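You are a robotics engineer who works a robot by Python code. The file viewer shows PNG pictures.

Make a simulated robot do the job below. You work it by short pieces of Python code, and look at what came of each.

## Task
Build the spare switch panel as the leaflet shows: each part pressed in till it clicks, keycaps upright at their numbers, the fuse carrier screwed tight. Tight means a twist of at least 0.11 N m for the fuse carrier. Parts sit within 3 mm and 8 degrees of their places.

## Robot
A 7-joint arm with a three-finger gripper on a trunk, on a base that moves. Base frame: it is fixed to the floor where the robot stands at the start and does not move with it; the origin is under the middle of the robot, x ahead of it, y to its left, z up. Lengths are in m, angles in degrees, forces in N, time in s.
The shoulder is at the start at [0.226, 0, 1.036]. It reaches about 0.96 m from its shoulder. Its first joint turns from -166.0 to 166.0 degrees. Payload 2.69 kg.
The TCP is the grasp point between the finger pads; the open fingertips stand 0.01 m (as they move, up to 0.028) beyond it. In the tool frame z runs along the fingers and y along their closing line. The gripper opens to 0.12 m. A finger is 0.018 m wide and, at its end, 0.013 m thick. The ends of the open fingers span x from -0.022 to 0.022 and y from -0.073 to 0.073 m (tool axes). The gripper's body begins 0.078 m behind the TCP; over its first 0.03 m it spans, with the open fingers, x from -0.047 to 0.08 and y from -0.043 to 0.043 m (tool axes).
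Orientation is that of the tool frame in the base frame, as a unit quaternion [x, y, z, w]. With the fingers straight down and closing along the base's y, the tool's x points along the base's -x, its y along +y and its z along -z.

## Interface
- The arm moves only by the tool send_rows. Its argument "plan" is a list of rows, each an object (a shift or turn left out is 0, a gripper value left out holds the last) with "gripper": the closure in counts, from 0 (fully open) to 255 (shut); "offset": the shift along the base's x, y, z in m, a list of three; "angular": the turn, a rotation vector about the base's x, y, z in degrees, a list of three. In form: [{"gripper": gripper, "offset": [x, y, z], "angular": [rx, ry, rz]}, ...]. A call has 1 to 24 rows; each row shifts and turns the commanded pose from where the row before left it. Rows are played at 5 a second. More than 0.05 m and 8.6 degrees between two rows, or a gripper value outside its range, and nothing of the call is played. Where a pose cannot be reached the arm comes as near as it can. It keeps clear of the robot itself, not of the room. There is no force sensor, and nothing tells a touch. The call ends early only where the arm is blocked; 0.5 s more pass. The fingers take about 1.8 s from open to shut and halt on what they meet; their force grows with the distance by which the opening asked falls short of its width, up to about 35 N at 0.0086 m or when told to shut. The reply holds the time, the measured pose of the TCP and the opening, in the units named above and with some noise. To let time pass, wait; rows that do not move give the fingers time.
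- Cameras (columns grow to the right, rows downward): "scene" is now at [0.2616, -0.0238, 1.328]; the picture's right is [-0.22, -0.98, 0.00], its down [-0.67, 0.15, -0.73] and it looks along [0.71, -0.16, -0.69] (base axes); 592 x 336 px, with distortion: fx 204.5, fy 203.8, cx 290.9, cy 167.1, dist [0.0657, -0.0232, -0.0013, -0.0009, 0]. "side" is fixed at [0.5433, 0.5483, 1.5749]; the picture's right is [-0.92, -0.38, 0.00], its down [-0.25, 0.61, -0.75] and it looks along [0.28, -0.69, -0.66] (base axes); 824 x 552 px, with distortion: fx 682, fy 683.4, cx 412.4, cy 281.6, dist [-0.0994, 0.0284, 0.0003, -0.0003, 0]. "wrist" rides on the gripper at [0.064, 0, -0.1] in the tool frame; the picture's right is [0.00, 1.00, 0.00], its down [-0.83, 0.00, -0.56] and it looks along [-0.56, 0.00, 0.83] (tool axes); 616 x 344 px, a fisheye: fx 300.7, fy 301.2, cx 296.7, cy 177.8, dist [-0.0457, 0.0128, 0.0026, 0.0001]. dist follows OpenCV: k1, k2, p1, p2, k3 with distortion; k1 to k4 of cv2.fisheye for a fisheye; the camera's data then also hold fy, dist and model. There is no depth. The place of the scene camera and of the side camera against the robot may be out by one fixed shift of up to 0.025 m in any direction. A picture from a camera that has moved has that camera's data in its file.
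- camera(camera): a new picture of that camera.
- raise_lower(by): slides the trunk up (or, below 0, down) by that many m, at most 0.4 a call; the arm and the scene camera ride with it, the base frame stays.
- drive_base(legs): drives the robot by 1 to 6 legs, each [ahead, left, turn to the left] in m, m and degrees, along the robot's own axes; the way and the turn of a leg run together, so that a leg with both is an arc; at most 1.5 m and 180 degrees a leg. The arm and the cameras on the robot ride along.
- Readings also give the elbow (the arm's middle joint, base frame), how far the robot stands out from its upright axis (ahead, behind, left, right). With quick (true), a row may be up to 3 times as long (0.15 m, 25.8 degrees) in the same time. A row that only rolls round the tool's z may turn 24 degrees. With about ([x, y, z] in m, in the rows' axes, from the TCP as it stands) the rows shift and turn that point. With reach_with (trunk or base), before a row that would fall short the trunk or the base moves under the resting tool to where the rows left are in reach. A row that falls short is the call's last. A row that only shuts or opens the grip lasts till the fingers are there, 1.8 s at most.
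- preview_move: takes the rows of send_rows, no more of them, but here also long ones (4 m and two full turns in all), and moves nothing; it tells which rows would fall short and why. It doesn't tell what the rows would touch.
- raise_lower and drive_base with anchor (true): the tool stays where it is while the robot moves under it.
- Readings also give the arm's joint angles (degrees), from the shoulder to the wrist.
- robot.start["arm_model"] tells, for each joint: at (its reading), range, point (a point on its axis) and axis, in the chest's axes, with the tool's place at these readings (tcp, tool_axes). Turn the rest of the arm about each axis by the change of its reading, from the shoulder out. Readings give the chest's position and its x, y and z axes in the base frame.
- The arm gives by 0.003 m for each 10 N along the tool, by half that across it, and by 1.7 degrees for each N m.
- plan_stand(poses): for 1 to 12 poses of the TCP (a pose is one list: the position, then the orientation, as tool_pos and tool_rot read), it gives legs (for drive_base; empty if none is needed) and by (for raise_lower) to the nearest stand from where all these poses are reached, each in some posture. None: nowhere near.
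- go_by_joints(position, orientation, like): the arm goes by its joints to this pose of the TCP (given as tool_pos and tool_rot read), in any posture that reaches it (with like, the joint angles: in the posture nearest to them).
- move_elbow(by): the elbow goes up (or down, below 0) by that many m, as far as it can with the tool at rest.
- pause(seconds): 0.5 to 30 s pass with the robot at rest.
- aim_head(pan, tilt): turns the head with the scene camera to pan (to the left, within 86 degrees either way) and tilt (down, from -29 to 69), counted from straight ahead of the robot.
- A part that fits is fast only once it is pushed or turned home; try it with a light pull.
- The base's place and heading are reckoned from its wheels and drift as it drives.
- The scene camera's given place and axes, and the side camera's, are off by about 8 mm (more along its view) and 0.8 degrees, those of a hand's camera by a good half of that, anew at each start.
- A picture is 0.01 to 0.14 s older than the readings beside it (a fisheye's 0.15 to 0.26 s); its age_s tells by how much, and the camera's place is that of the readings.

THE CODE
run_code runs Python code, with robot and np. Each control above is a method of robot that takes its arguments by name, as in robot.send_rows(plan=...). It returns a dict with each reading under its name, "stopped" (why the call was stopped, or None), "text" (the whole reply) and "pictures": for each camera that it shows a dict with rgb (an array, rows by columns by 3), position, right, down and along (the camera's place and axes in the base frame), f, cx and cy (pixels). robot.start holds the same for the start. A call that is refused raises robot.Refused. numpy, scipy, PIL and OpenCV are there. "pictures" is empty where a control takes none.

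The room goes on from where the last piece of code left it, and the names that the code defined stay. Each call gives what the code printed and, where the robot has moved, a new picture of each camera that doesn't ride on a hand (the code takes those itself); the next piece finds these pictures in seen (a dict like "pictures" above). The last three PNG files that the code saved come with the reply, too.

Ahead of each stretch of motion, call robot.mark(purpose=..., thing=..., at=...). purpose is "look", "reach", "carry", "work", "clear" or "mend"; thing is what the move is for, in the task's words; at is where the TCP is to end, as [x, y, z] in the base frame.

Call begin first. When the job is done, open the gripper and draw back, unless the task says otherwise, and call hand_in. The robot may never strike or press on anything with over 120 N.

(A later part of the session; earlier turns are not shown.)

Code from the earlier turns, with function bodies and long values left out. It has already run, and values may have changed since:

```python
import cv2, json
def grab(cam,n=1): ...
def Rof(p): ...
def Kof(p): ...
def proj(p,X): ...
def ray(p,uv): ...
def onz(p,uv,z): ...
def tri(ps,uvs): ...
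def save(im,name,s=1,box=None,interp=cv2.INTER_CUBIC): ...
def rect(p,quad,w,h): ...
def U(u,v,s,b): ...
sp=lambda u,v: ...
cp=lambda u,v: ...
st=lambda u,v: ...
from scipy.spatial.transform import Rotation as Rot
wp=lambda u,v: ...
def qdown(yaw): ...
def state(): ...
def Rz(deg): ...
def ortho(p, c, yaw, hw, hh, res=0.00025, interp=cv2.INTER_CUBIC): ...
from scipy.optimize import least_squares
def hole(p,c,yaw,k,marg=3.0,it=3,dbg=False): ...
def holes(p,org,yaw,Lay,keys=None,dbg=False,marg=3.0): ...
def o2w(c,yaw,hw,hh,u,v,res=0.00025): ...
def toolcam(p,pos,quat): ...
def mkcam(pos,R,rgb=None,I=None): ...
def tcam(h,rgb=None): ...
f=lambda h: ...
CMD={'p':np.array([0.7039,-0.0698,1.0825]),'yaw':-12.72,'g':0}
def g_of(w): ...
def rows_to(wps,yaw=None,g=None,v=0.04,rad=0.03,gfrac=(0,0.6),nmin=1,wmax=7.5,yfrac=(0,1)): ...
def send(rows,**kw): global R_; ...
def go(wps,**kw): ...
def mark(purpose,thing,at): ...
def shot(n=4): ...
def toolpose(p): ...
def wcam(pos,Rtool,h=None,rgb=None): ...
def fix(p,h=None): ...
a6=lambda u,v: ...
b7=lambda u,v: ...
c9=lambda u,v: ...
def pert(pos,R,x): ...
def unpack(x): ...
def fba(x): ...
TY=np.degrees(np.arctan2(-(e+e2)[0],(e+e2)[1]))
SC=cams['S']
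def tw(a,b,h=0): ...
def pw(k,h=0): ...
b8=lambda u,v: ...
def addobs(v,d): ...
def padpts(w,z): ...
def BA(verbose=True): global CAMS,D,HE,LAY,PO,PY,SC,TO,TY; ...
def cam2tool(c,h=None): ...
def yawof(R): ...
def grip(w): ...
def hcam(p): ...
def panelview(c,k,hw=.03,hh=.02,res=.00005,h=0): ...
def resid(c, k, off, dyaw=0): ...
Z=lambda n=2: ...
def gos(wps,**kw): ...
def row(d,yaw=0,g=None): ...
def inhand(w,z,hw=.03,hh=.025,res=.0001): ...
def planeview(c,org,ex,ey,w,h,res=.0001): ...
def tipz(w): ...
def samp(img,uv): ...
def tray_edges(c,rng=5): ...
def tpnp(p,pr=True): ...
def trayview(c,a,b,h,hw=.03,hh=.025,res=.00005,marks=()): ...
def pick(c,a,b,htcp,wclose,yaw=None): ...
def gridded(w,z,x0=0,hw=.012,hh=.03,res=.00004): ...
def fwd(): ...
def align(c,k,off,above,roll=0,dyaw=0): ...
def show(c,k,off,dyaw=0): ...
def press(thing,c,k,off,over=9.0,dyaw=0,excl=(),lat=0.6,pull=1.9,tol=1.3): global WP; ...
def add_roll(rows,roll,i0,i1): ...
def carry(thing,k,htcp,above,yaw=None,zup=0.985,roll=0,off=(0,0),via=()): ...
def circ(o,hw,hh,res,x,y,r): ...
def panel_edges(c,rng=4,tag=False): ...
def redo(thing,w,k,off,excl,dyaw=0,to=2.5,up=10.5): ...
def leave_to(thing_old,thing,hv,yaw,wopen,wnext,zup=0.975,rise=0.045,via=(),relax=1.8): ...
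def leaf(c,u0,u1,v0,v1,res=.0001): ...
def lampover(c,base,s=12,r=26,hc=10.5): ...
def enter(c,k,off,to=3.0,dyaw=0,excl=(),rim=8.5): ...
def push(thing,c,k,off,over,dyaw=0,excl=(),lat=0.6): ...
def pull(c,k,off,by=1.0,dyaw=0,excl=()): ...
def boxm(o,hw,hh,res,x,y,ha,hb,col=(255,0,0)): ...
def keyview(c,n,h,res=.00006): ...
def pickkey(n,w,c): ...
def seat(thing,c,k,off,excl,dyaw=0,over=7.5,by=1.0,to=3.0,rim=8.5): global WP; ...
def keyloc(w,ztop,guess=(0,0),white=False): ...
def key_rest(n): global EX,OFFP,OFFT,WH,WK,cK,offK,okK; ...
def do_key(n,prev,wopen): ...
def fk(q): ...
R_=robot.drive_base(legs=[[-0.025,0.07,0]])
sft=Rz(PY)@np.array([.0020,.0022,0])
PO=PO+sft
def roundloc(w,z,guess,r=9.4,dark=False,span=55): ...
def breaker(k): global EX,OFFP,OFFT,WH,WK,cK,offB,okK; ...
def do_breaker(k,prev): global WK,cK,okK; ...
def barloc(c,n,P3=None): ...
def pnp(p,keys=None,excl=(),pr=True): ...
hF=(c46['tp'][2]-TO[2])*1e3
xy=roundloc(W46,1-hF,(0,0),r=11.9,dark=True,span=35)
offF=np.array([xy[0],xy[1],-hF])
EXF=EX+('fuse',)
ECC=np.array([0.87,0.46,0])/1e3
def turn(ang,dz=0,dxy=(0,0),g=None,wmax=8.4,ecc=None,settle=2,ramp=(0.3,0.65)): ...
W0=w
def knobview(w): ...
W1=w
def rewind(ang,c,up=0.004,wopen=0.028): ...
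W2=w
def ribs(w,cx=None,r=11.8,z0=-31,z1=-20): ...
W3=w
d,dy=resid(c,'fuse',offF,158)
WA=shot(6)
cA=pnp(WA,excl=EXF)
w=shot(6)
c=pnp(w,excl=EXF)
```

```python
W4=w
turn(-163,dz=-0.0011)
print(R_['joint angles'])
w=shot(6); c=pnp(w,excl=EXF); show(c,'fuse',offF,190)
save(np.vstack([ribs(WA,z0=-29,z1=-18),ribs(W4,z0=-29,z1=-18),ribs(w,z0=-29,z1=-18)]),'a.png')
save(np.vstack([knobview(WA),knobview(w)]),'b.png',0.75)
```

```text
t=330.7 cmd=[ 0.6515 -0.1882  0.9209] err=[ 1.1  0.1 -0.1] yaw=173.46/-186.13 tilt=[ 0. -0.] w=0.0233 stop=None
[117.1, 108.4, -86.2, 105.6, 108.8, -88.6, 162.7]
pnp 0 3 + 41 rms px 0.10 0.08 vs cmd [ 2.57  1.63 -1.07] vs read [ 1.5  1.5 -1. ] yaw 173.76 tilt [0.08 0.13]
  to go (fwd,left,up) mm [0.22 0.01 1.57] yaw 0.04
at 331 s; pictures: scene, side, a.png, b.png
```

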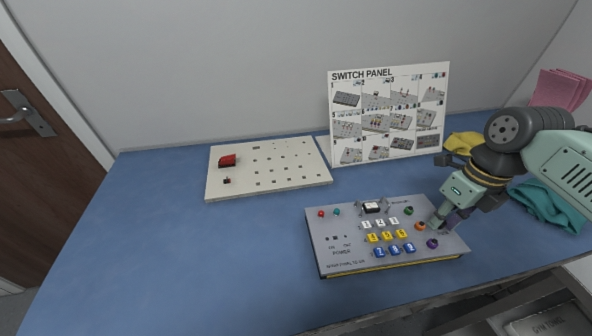

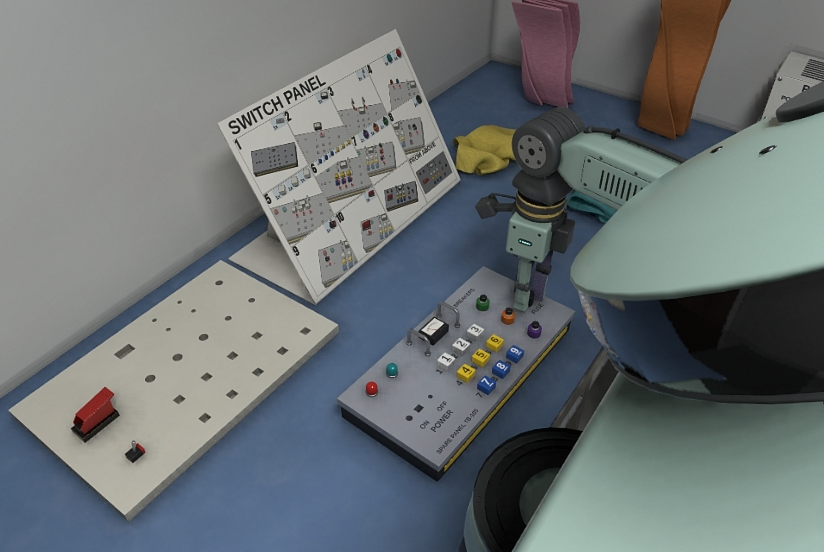

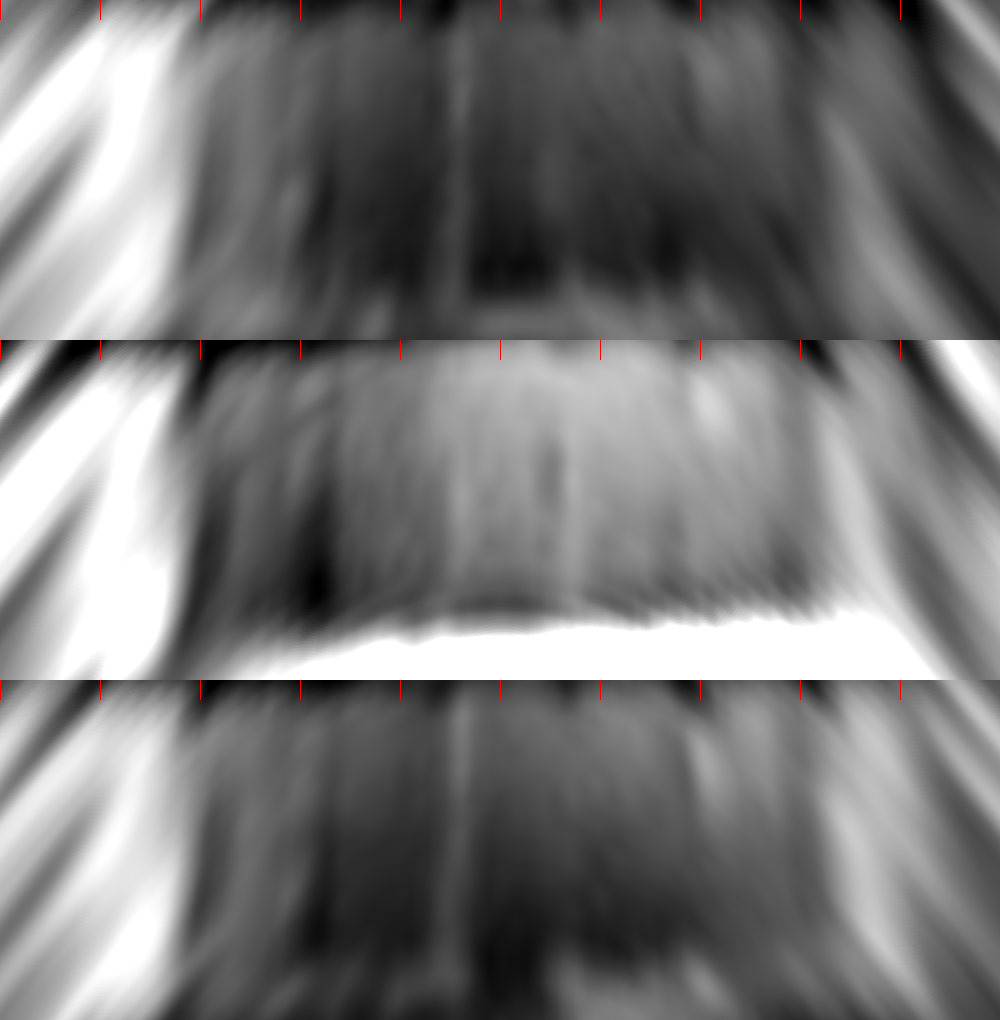

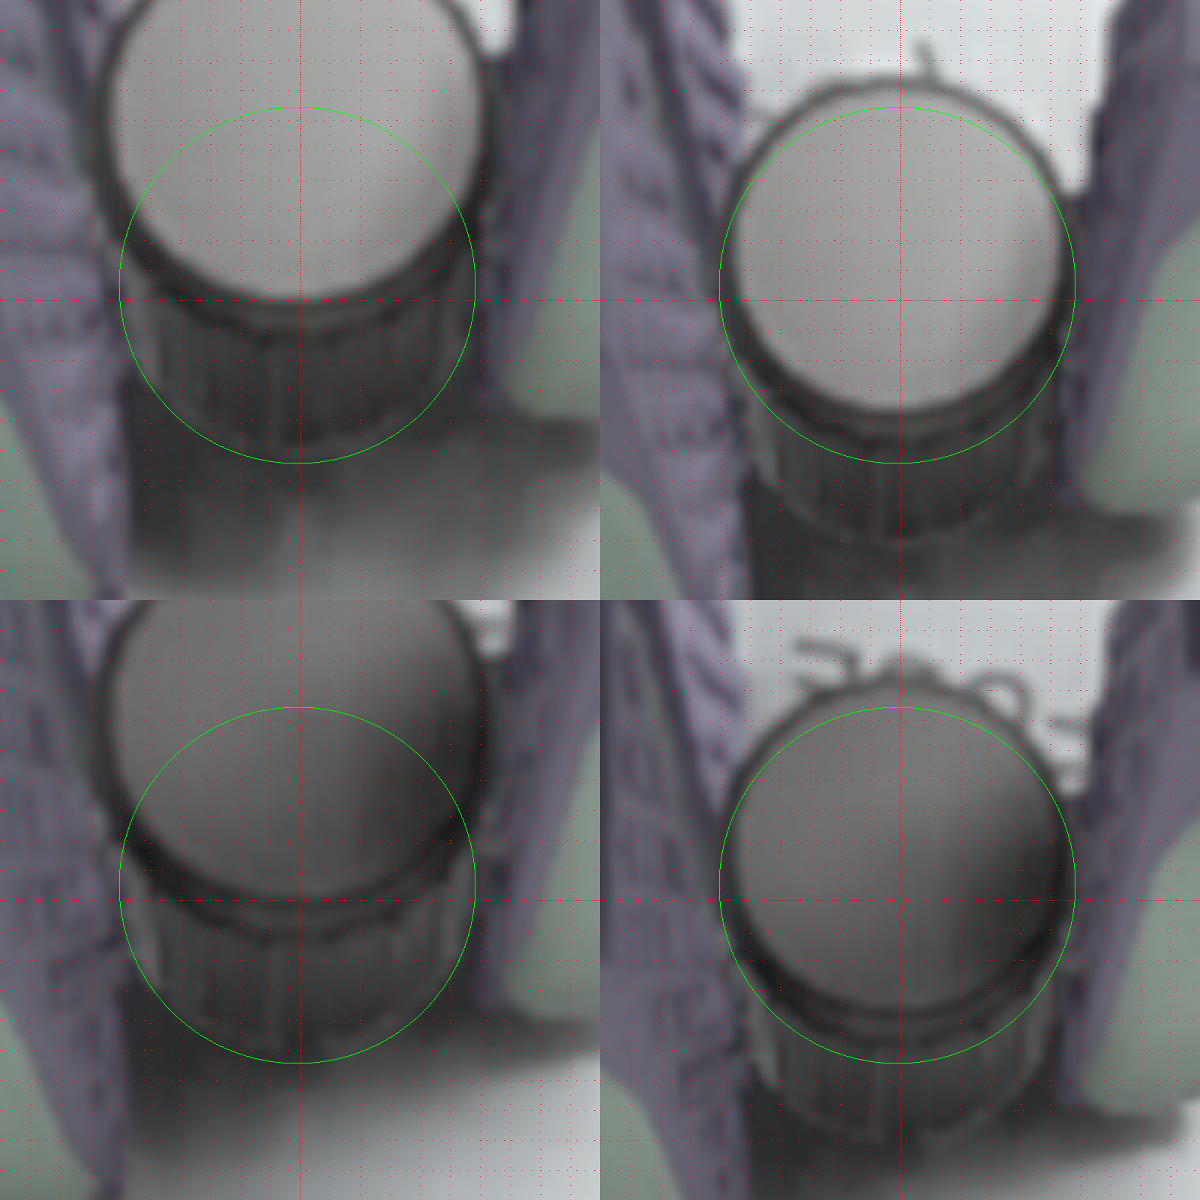

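```python
W5=w
mark('work','fuse carrier',pw('fuse',hF-0.5))
c['tp']=CMD['p']+[0,0,0.0001]
def rewind(ang,dz,up=0.006,down=0.005,wopen=0.028):
    e=Rz(CMD['yaw'])@ECC
    n=int(np.ceil(ang/23.5-2*(0.3+0.7)))+4; wv=np.array([.3,.7]+[1]*(n-4)+[.7,.3]); wv=wv/wv.sum()*ang
    rows=([row([0,0,dz])] if dz else [])+[{'gripper':g_of(wopen)},row([e[0],e[1],up])]+[{'angular':[0,0,round(float(a),4)]} for a in wv]
    e2=Rz(CMD['yaw']+ang)@ECC
    return send(rows+[row([-e2[0],-e2[1],-down])]+Z(2))
rewind(328,0,up=0.007,down=0.005)
w=shot(3); c=pnp(w,excl=EXF); d=show(c,'fuse',offF,158)
d,dy=resid(c,'fuse',offF,158)
send([row([d[0]*.75,d[1]*.75,d[2]-0.0003]),{'gripper':214}]+Z(2))
WA=shot(8); cA=pnp(WA,excl=EXF); show(cA,'fuse',offF,158)
turn(-150,dz=-0.0008)
print(R_['joint angles'])
w=shot(8); c=pnp(w,excl=EXF); show(c,'fuse',offF,8)
save(np.vstack([ribs(W5,z0=-29,z1=-18),ribs(WA,z0=-29,z1=-18),ribs(w,z0=-29,z1=-18)]),'a.png')
save(np.vstack([knobview(WA),knobview(w)]),'b.png',0.75)
```

```text
t=335.3 cmd=[ 0.6516 -0.1888  0.9229] err=[ 0.   1.2 -0.9] yaw=141.72/141.87 tilt=[-0.22  0.08] w=0.0285 stop=None
pnp 3 0 + 99 rms px 0.09 0.09 vs cmd [ 2.17  1.24 -1.58] vs read [ 2.2  0.1 -0.7] yaw 141.95 tilt [-0.26 -0.12]
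  to go (fwd,left,up) mm [0.48 0.64 0.07] yaw -0.14
t=336.4 cmd=[ 0.6521 -0.1884  0.9227] err=[ 0.   0.3 -1.7] yaw=141.57/141.87 tilt=[-0.22  0.08] w=0.0234 stop=None
pnp 3 0 + 97 rms px 0.09 0.10 vs cmd [ 1.9   1.94 -1.59] vs read [1.9 1.6 0.1] yaw 141.81 tilt [-0.32 -0.08]
  to go (fwd,left,up) mm [ 0.61 -0.45  0.31] yaw -0.01
t=341.2 cmd=[ 0.6502 -0.1886  0.9219] err=[ 1.5 -0.2 -1. ] yaw=-8.26/-8.13 tilt=[ 0.22 -0.13] w=0.0234 stop=None
[117.4, 109.2, -86.7, 105.7, 109.4, -87.6, -16.0]
pnp 3 4 + 105 rms px 0.21 0.14 vs cmd [ 1.97  1.82 -1.66] vs read [ 0.4  2.  -0.7] yaw -8.16 tilt [ 0.12 -0.12]
  to go (fwd,left,up) mm [0.08 0.21 1.19] yaw -0.04
at 341 s; pictures: scene, side, a.png, b.png
```

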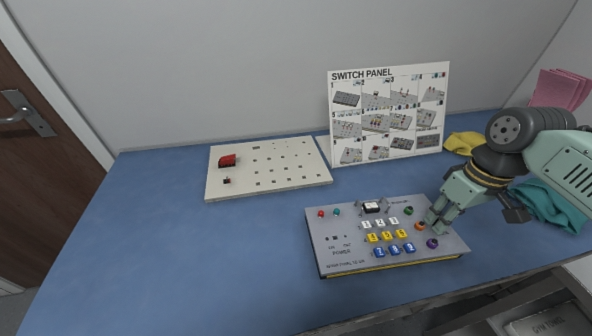

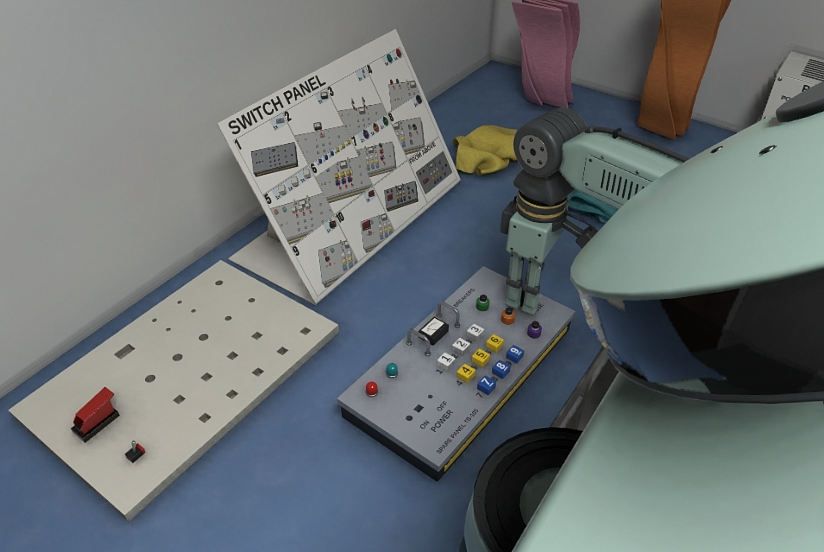

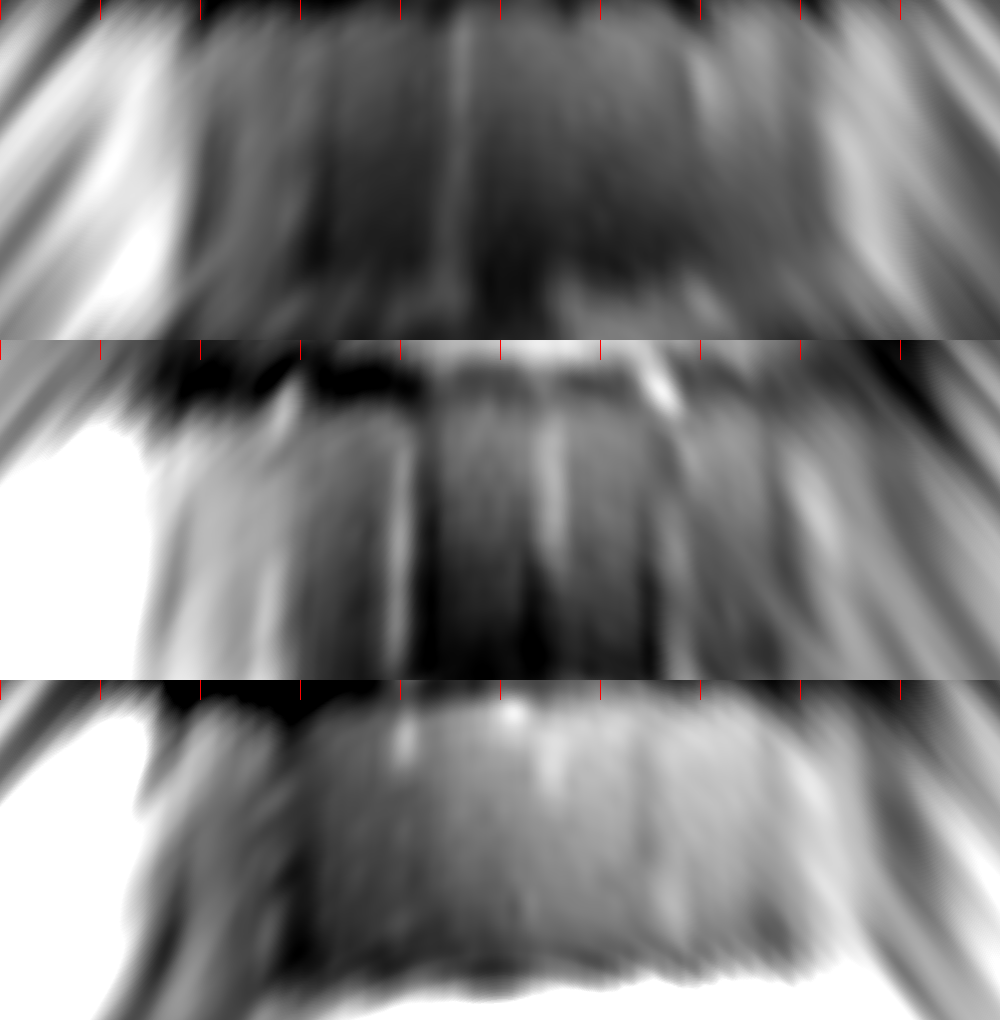

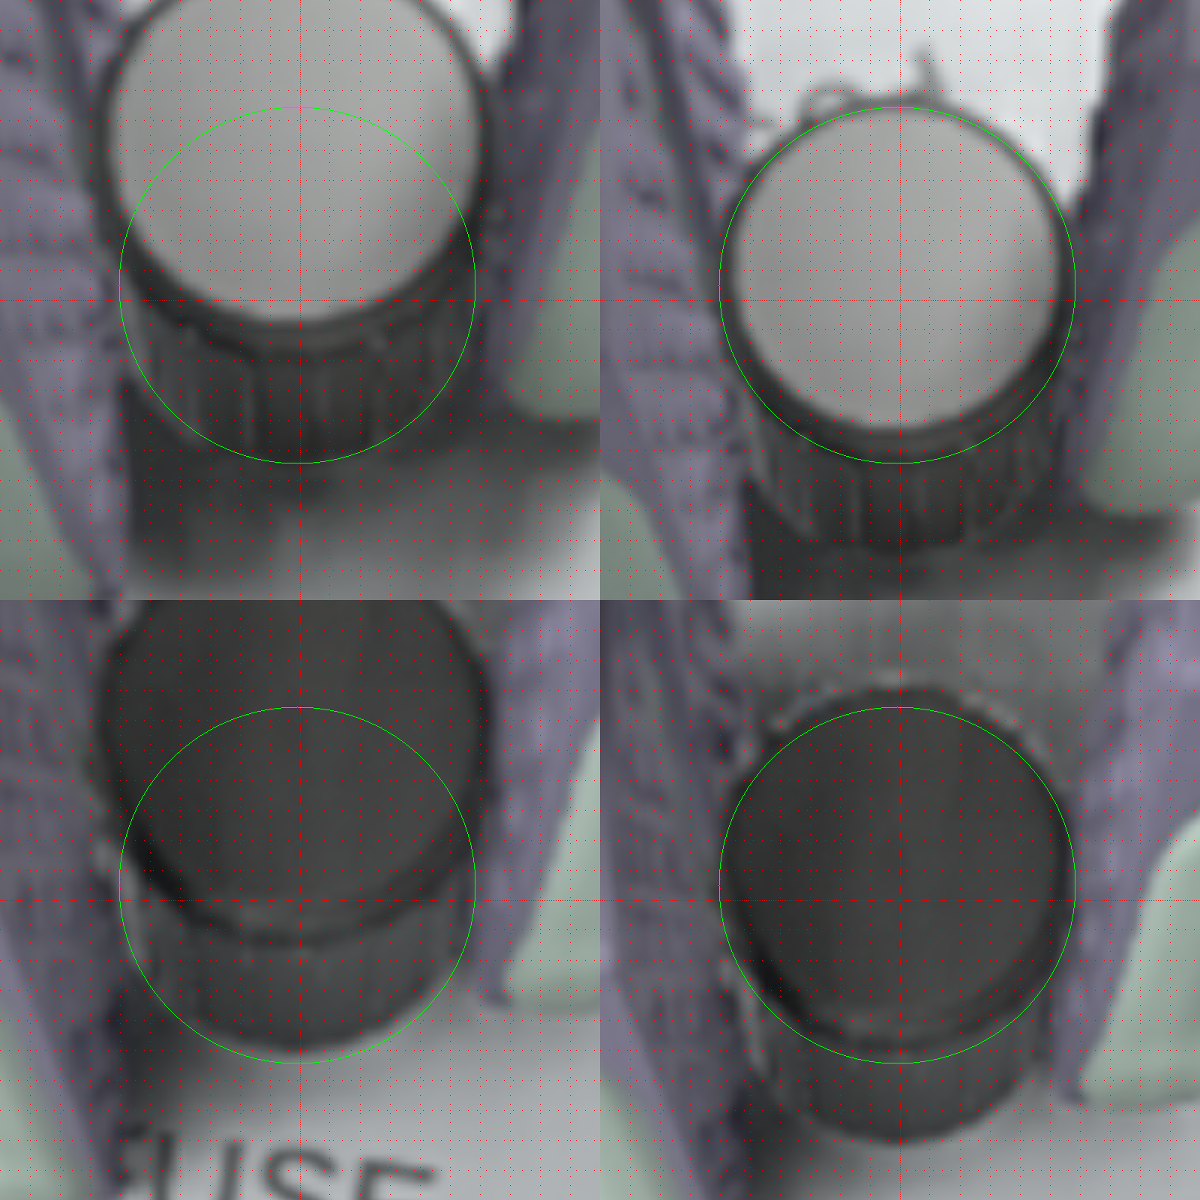

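```python
W6=w; WA4=WA
turn(-178,dz=-0.0006)
print(R_['joint angles'])
w=shot(8); c=pnp(w,excl=EXF); show(c,'fuse',offF,190); W7=w
save(np.vstack([ribs(WA,z0=-29,z1=-18),ribs(W6,z0=-29,z1=-18),ribs(w,z0=-29,z1=-18)]),'a.png')
def knobabs(w,htop=16.5):
    c=pnp(w,excl=EXF,pr=False); yw=yawof(c['tR'])
    o=ortho(c,pw('fuse',htop),yw,.014,.02,.0001)[0]; o=255*(np.clip(o,0,255)/255)**0.6
    cv2.circle(o,(140,200),118,(0,255,0),1); return o
save(np.vstack([np.hstack([knobabs(x) for x in (W0,W2,W3,W5,W7)]),np.hstack([knobabs(x) for x in (W1,W4,W6,WA4,W7)])]),'b.png')
```

```text
t=346.0 cmd=[ 0.652  -0.1878  0.9213] err=[1.2 0.5 0.2] yaw=-178.40/-178.41 tilt=[-0.34 -0.  ] w=0.0234 stop=None
t=346.9 cmd=[ 0.652  -0.1879  0.9213] err=[1.4 0.7 0.2] yaw=173.93/-186.13 tilt=[-0.23 -0.1 ] w=0.0228 stop=None
[117.1, 108.0, -85.8, 105.7, 108.3, -89.2, 162.5]
pnp 0 4 + 43 rms px 0.10 0.09 vs cmd [ 1.81  1.53 -1.32] vs read [ 0.4  0.8 -1.5] yaw 174.18 tilt [-0.02 -0.13]
  to go (fwd,left,up) mm [0.58 0.01 1.44] yaw -0.37
at 347 s; pictures: scene, side, a.png, b.png
```

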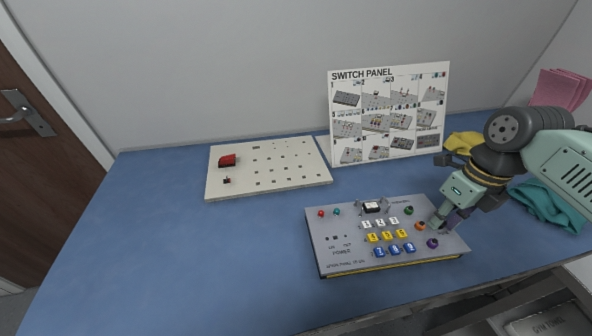

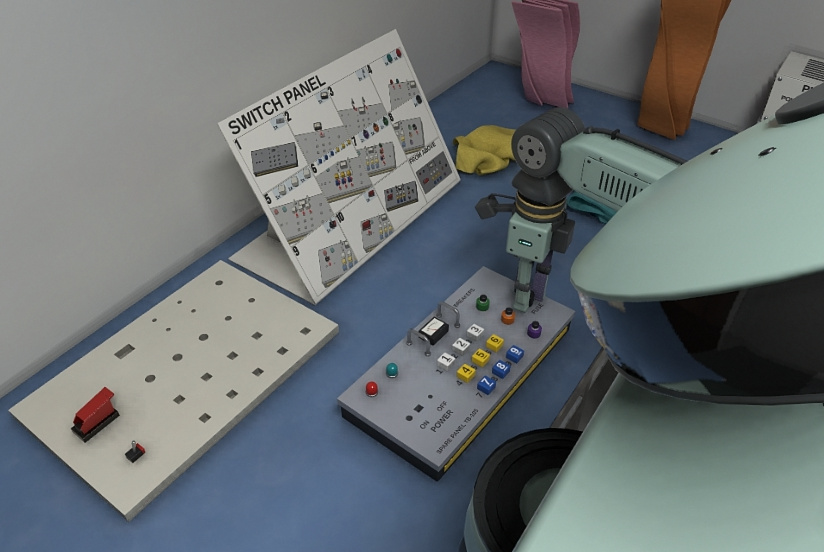

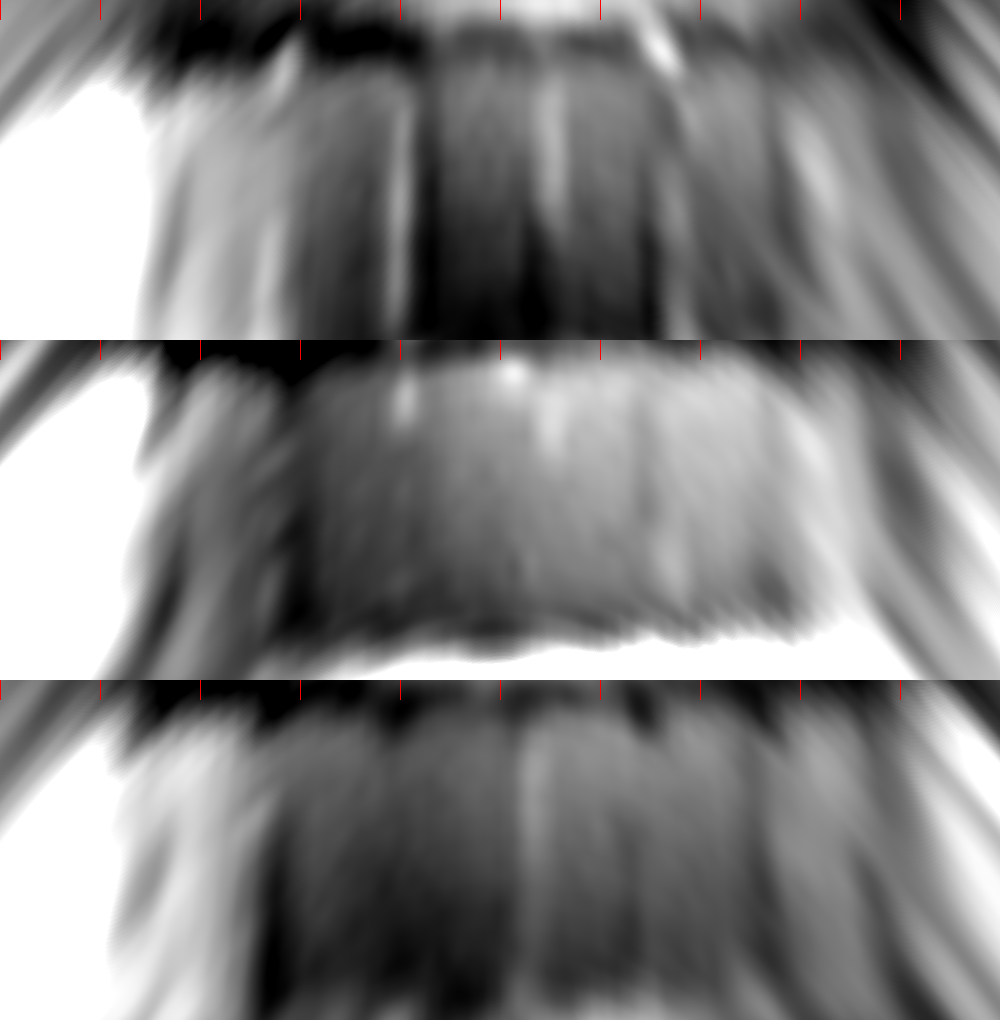

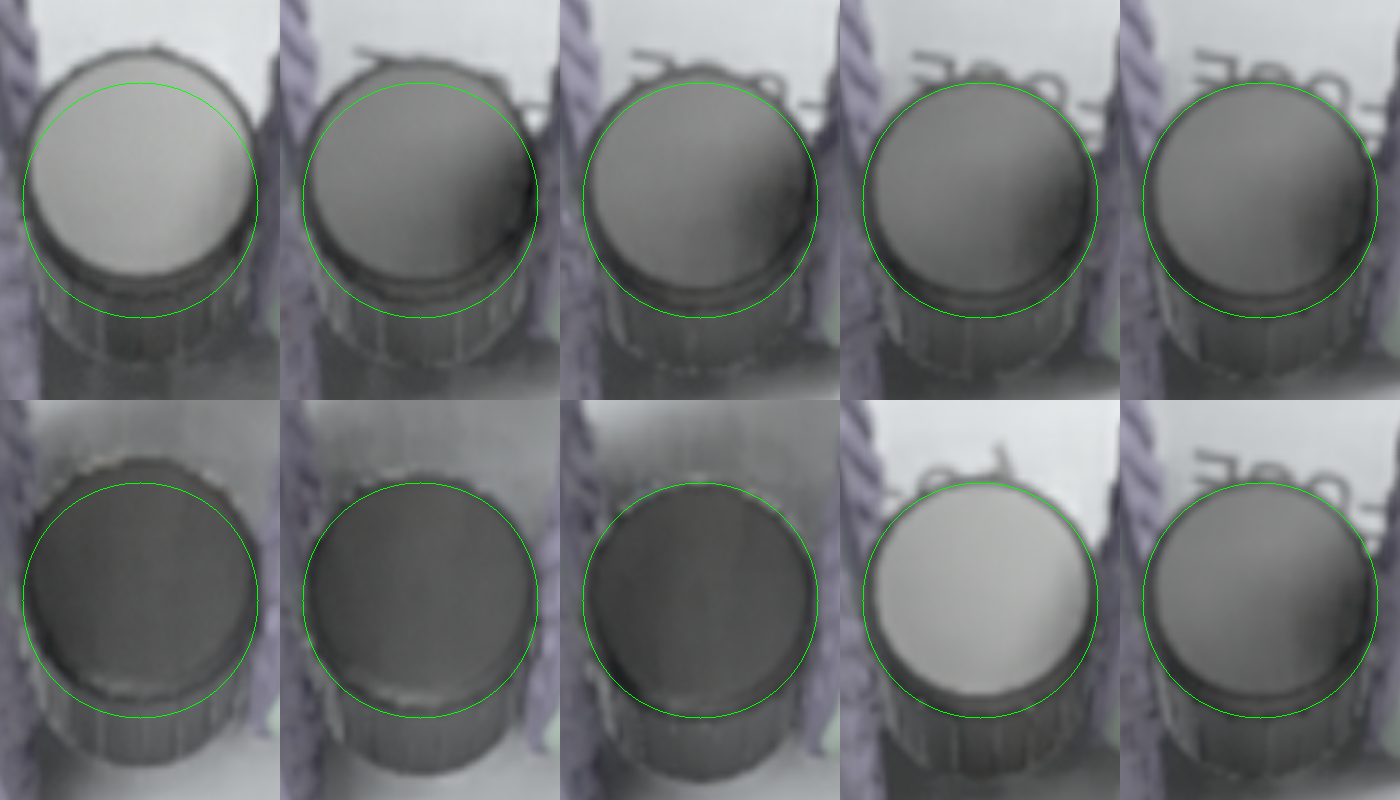

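```python
wa=shot(12); ca=pnp(wa,excl=EXF)
mark('clear','fuse carrier',CMD['p']+[0,0,0.06])
send([{'gripper':g_of(0.029)}]+Z(1))
wb=shot(12); cb=pnp(wb,excl=EXF)
def relpose(wa,wb,ca):
    A=wa['rgb'].mean(2); B=wb['rgb'].mean(2)
    m=np.zeros(A.shape,np.uint8); m[8:205,12:165]=1; m[8:80,165:300]=1
    a8=np.clip(A,0,255).astype(np.uint8); b8=np.clip(B*A[m>0].mean()/B[m>0].mean(),0,255).astype(np.uint8)
    m[230:335,30:140]=1; m[240:330,480:590]=1; m[110:235,570:605]=1
    p=cv2.goodFeaturesToTrack(a8,300,0.02,5,mask=m); q,st,er=cv2.calcOpticalFlowPyrLK(a8,b8,p,None,winSize=(13,13),maxLevel=1,criteria=(3,60,0.001))
    p=p[st[:,0]==1,0].astype(float); q=q[st[:,0]==1,0].astype(float)
    z=np.where((p[:,1]>225)&((p[:,0]<300)|(p[:,1]>240)),0.2,np.where(p[:,0]>500,0.85,PO[2]+0.008))
    X=np.array([onz(ca,u,zz) for u,zz in zip(p,z)]); k=np.linalg.norm(proj(ca,X)-p,axis=1)<.01; X=X[k]; q=q[k]
    f=lambda x:((proj(wcam(*pert(ca['tp'],ca['tR'],x)),X)-q)/.1).ravel()
    s=least_squares(f,np.zeros(6),x_scale=1e-3,loss='cauchy'); pos,R=pert(ca['tp'],ca['tR'],s.x)
    print(len(X),'res px %.3f'%(np.median(abs(s.fun))*.1),'shift',np.round((pos-ca['tp'])*1e3,2),'rot',np.round(Rot.from_matrix(R@ca['tR'].T).as_rotvec(degrees=True),3))
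relpose(wa,wb,ca)
save(np.vstack([ribs(wa,z0=-29,z1=-18),ribs(wb,z0=-29,z1=-18)]),'a.png'); save(wb,'w.png',2)
```

```text
pnp 0 2 + 45 rms px 0.06 0.10 vs cmd [ 1.89  1.53 -1.22] vs read [ 0.5  0.8 -1.5] yaw 174.19 tilt [-0.01 -0.14]
t=347.7 cmd=[ 0.652  -0.1879  0.9213] err=[1.4 0.6 0.2] yaw=173.81/-186.13 tilt=[-0.23 -0.1 ] w=0.029 stop=None
pnp 0 0 + 49 rms px 0.00 0.13 vs cmd [ 1.48  1.52 -1.55] vs read [ 0.1  0.9 -1.8] yaw 174.13 tilt [ 0.03 -0.13]
240 res px 0.035 shift [ 0.05 -0.05  0.01] rot [ 0.012  0.014 -0.047]
at 348 s; pictures: scene, side, a.png, w.png
```

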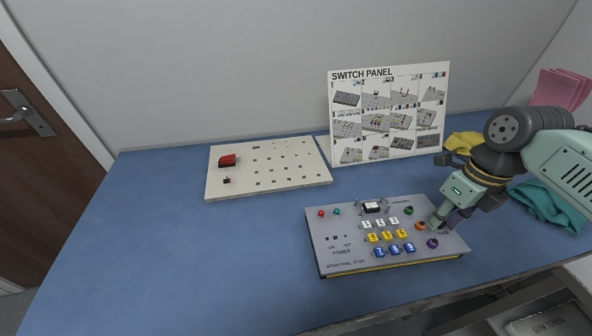

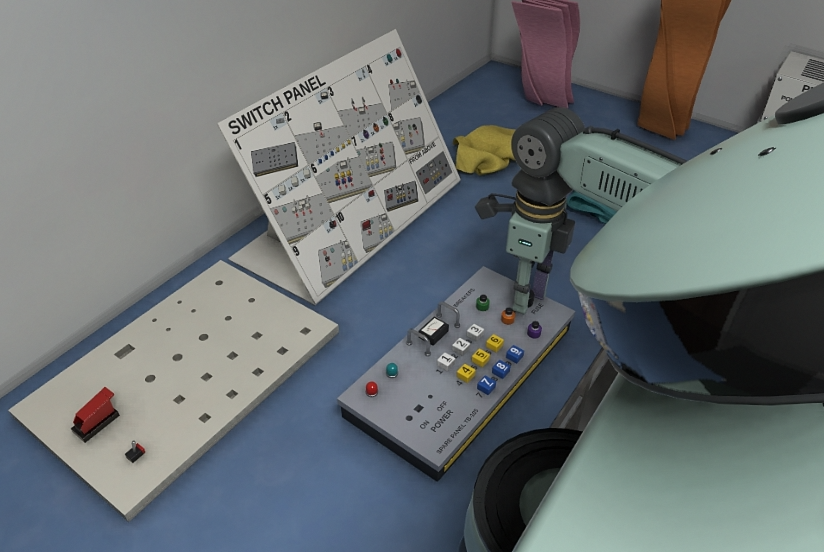

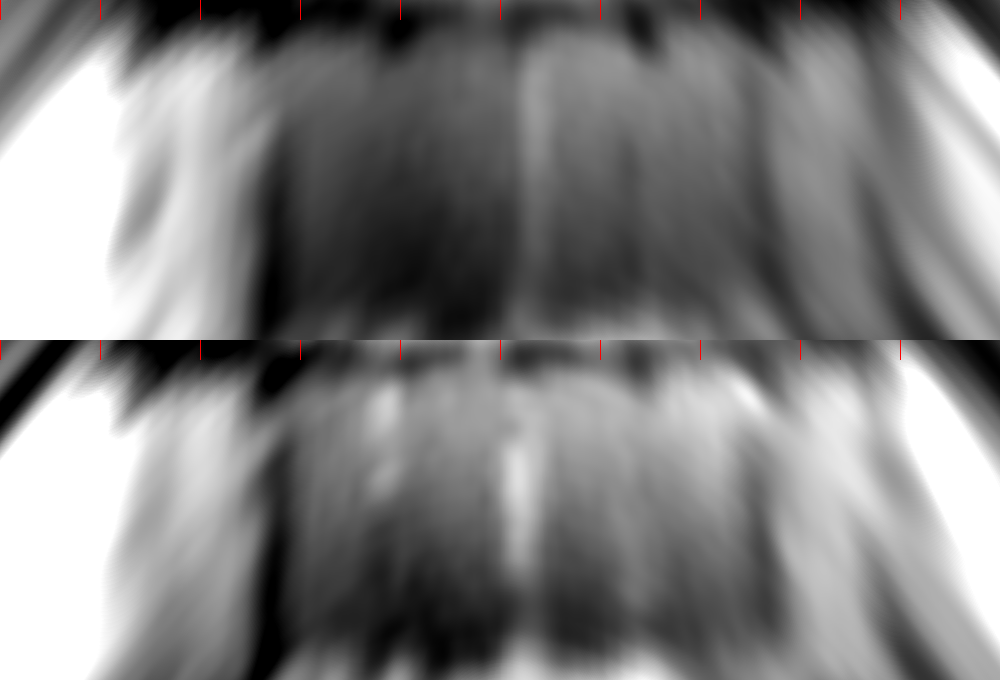

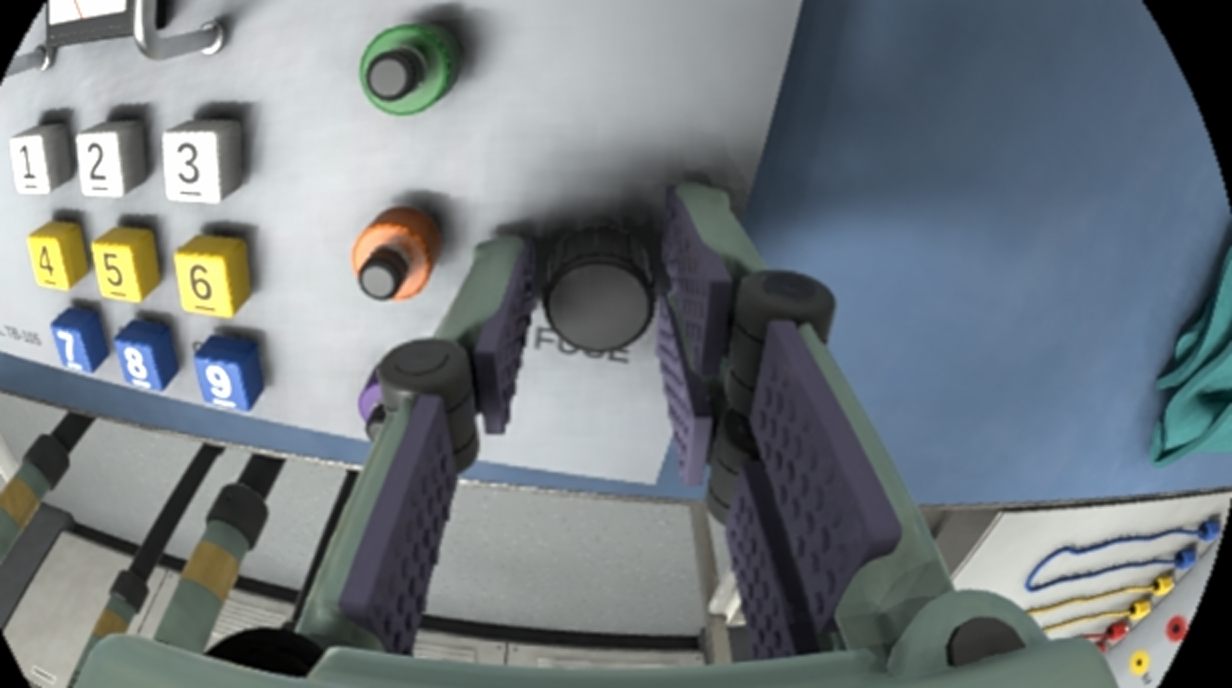

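```python
mark('work','fuse carrier',CMD['p'])
e=(Rz(CMD['yaw'])-Rz(CMD['yaw']+50))@ECC
send([{'angular':[0,0,a]} for a in (10,20,15)]+[row(e+[0,0,0.0003],5),{'gripper':228}]+Z(2))
WA=shot(10); cA=pnp(WA,excl=EXF)
send([row([0,0,0],-a) for a in (2,3,3,2)]+Z(1))
wa=shot(10); ca=pnp(wa,excl=EXF)
save(np.vstack([ribs(WA,z0=-29,z1=-18),ribs(wa,z0=-29,z1=-18)]),'a.png')
save(np.vstack([knobview(WA),knobview(wa)]),'b.png',0.75)
```

```text
t=350.0 cmd=[ 0.6514 -0.1873  0.9216] err=[2.1 0.3 0.4] yaw=-135.95/-136.13 tilt=[-0.26  0.02] w=0.0231 stop=None
pnp 0 1 + 56 rms px 0.04 0.10 vs cmd [ 2.48  1.52 -0.93] vs read [ 0.4  1.2 -1.4] yaw -135.79 tilt [-0.04  0.14]
t=351.3 cmd=[ 0.6514 -0.1873  0.9216] err=[1.9 0.2 0.4] yaw=-145.45/-146.13 tilt=[-0.11 -0.03] w=0.0231 stop=None
pnp 0 2 + 63 rms px 0.17 0.08 vs cmd [ 2.29  1.33 -0.95] vs read [ 0.4  1.1 -1.4] yaw -145.04 tilt [0.07 0.02]
at 351 s; pictures: scene, side, a.png, b.png
```

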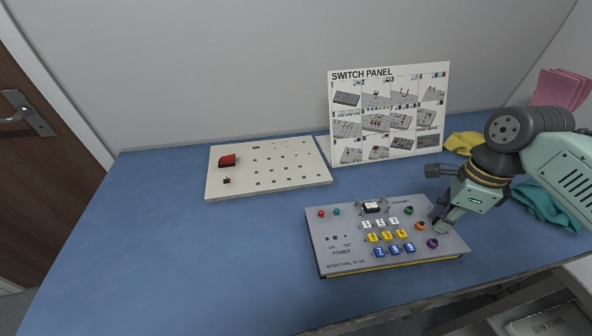

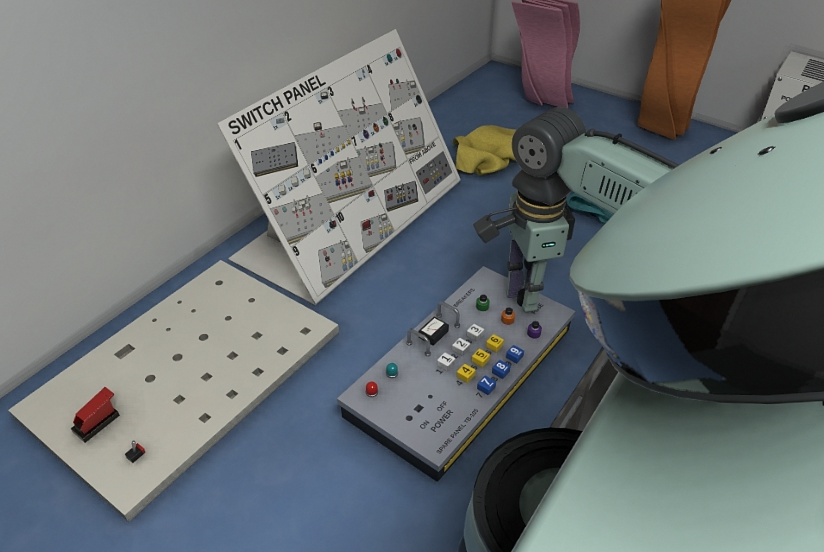

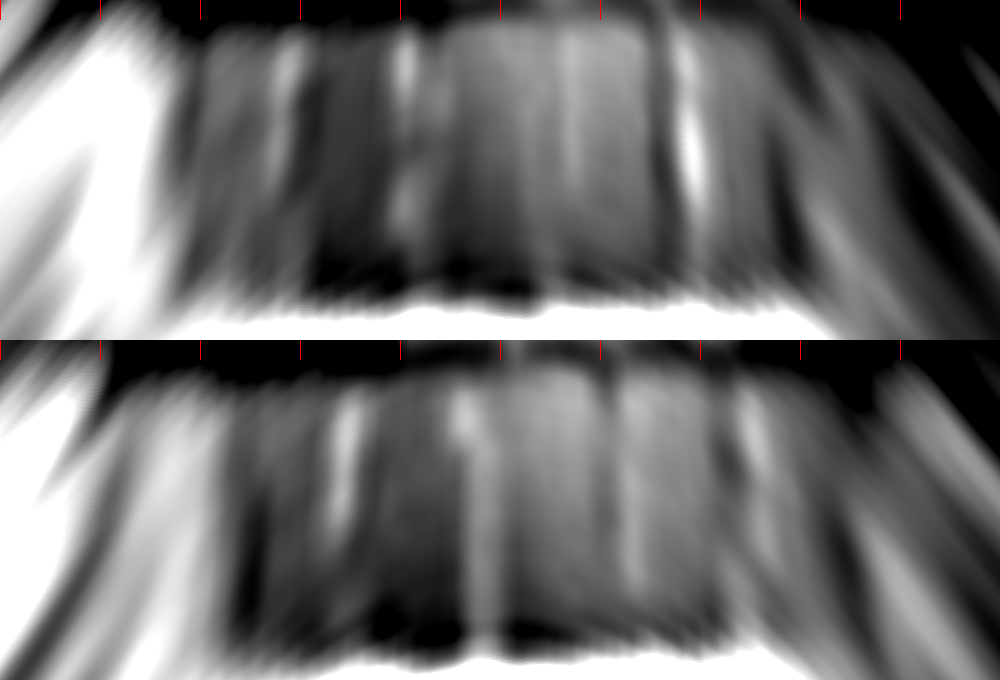

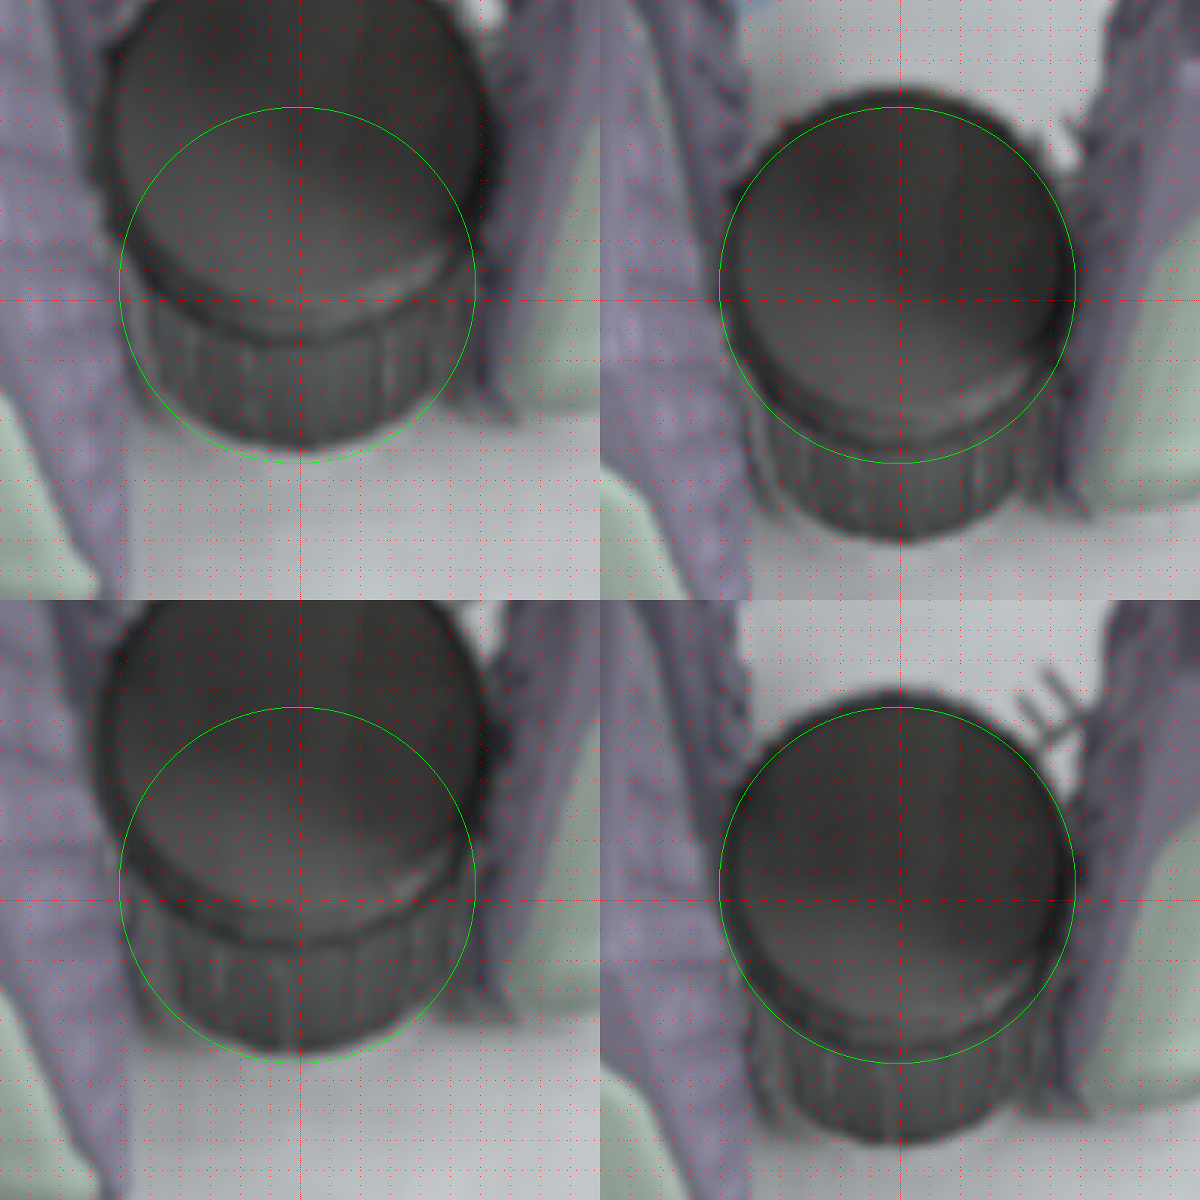

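```python
mark('clear','fuse carrier',CMD['p']+[0,0,0.06])
send([{'gripper':g_of(0.030)}]+Z(1))
wb=shot(10); cb=pnp(wb,excl=EXF); relpose(wa,wb,ca)
s=grab('side',20); cs=dict(SC,rgb=s['rgb'])
save(255*(np.clip(s['rgb'],0,255)/255)**0.75,'a.png',11,(60,378,165,470))
print(sft)
def sview(a,b,h,hw=.04,hh=.03,res=.0001):
    o=ortho(cs,tw(a,b,h)-sft,TY,hw,hh,res)[0]; o=255*(np.clip(o,0,255)/255)**0.75
    for y in np.arange(-hw*1e3+5,hw*1e3,5): o[::(2 if abs(y)<.1 else 8),int((hw-y/1e3)/res)]=(0,0,255)
    for x in np.arange(-hh*1e3+5,hh*1e3,5): o[int((hh-x/1e3)/res),::(2 if abs(x)<.1 else 8)]=(0,0,255)
    return o
save(np.hstack([sview(60,320,0),sview(135,325,0)]),'b.png')
save(leaf(cs,0,.42,0.0,.11,res=.00025),'c.png')
```

```text
t=352.1 cmd=[ 0.6514 -0.1873  0.9216] err=[-0.2  0.4  1.2] yaw=-146.39/-146.13 tilt=[0. 0.] w=0.0296 stop=None
pnp 0 2 + 63 rms px 0.22 0.08 vs cmd [2.1  1.33 0.14] vs read [ 2.3  0.9 -1.1] yaw -146.15 tilt [ 0.1  -0.02]
156 res px 0.230 shift [-0.23 -0.01  1.19] rot [-0.062 -0.012 -1.158]
[0.0025 0.0016 0.    ]
at 352 s; pictures: scene, side, a.png, b.png, c.png
```

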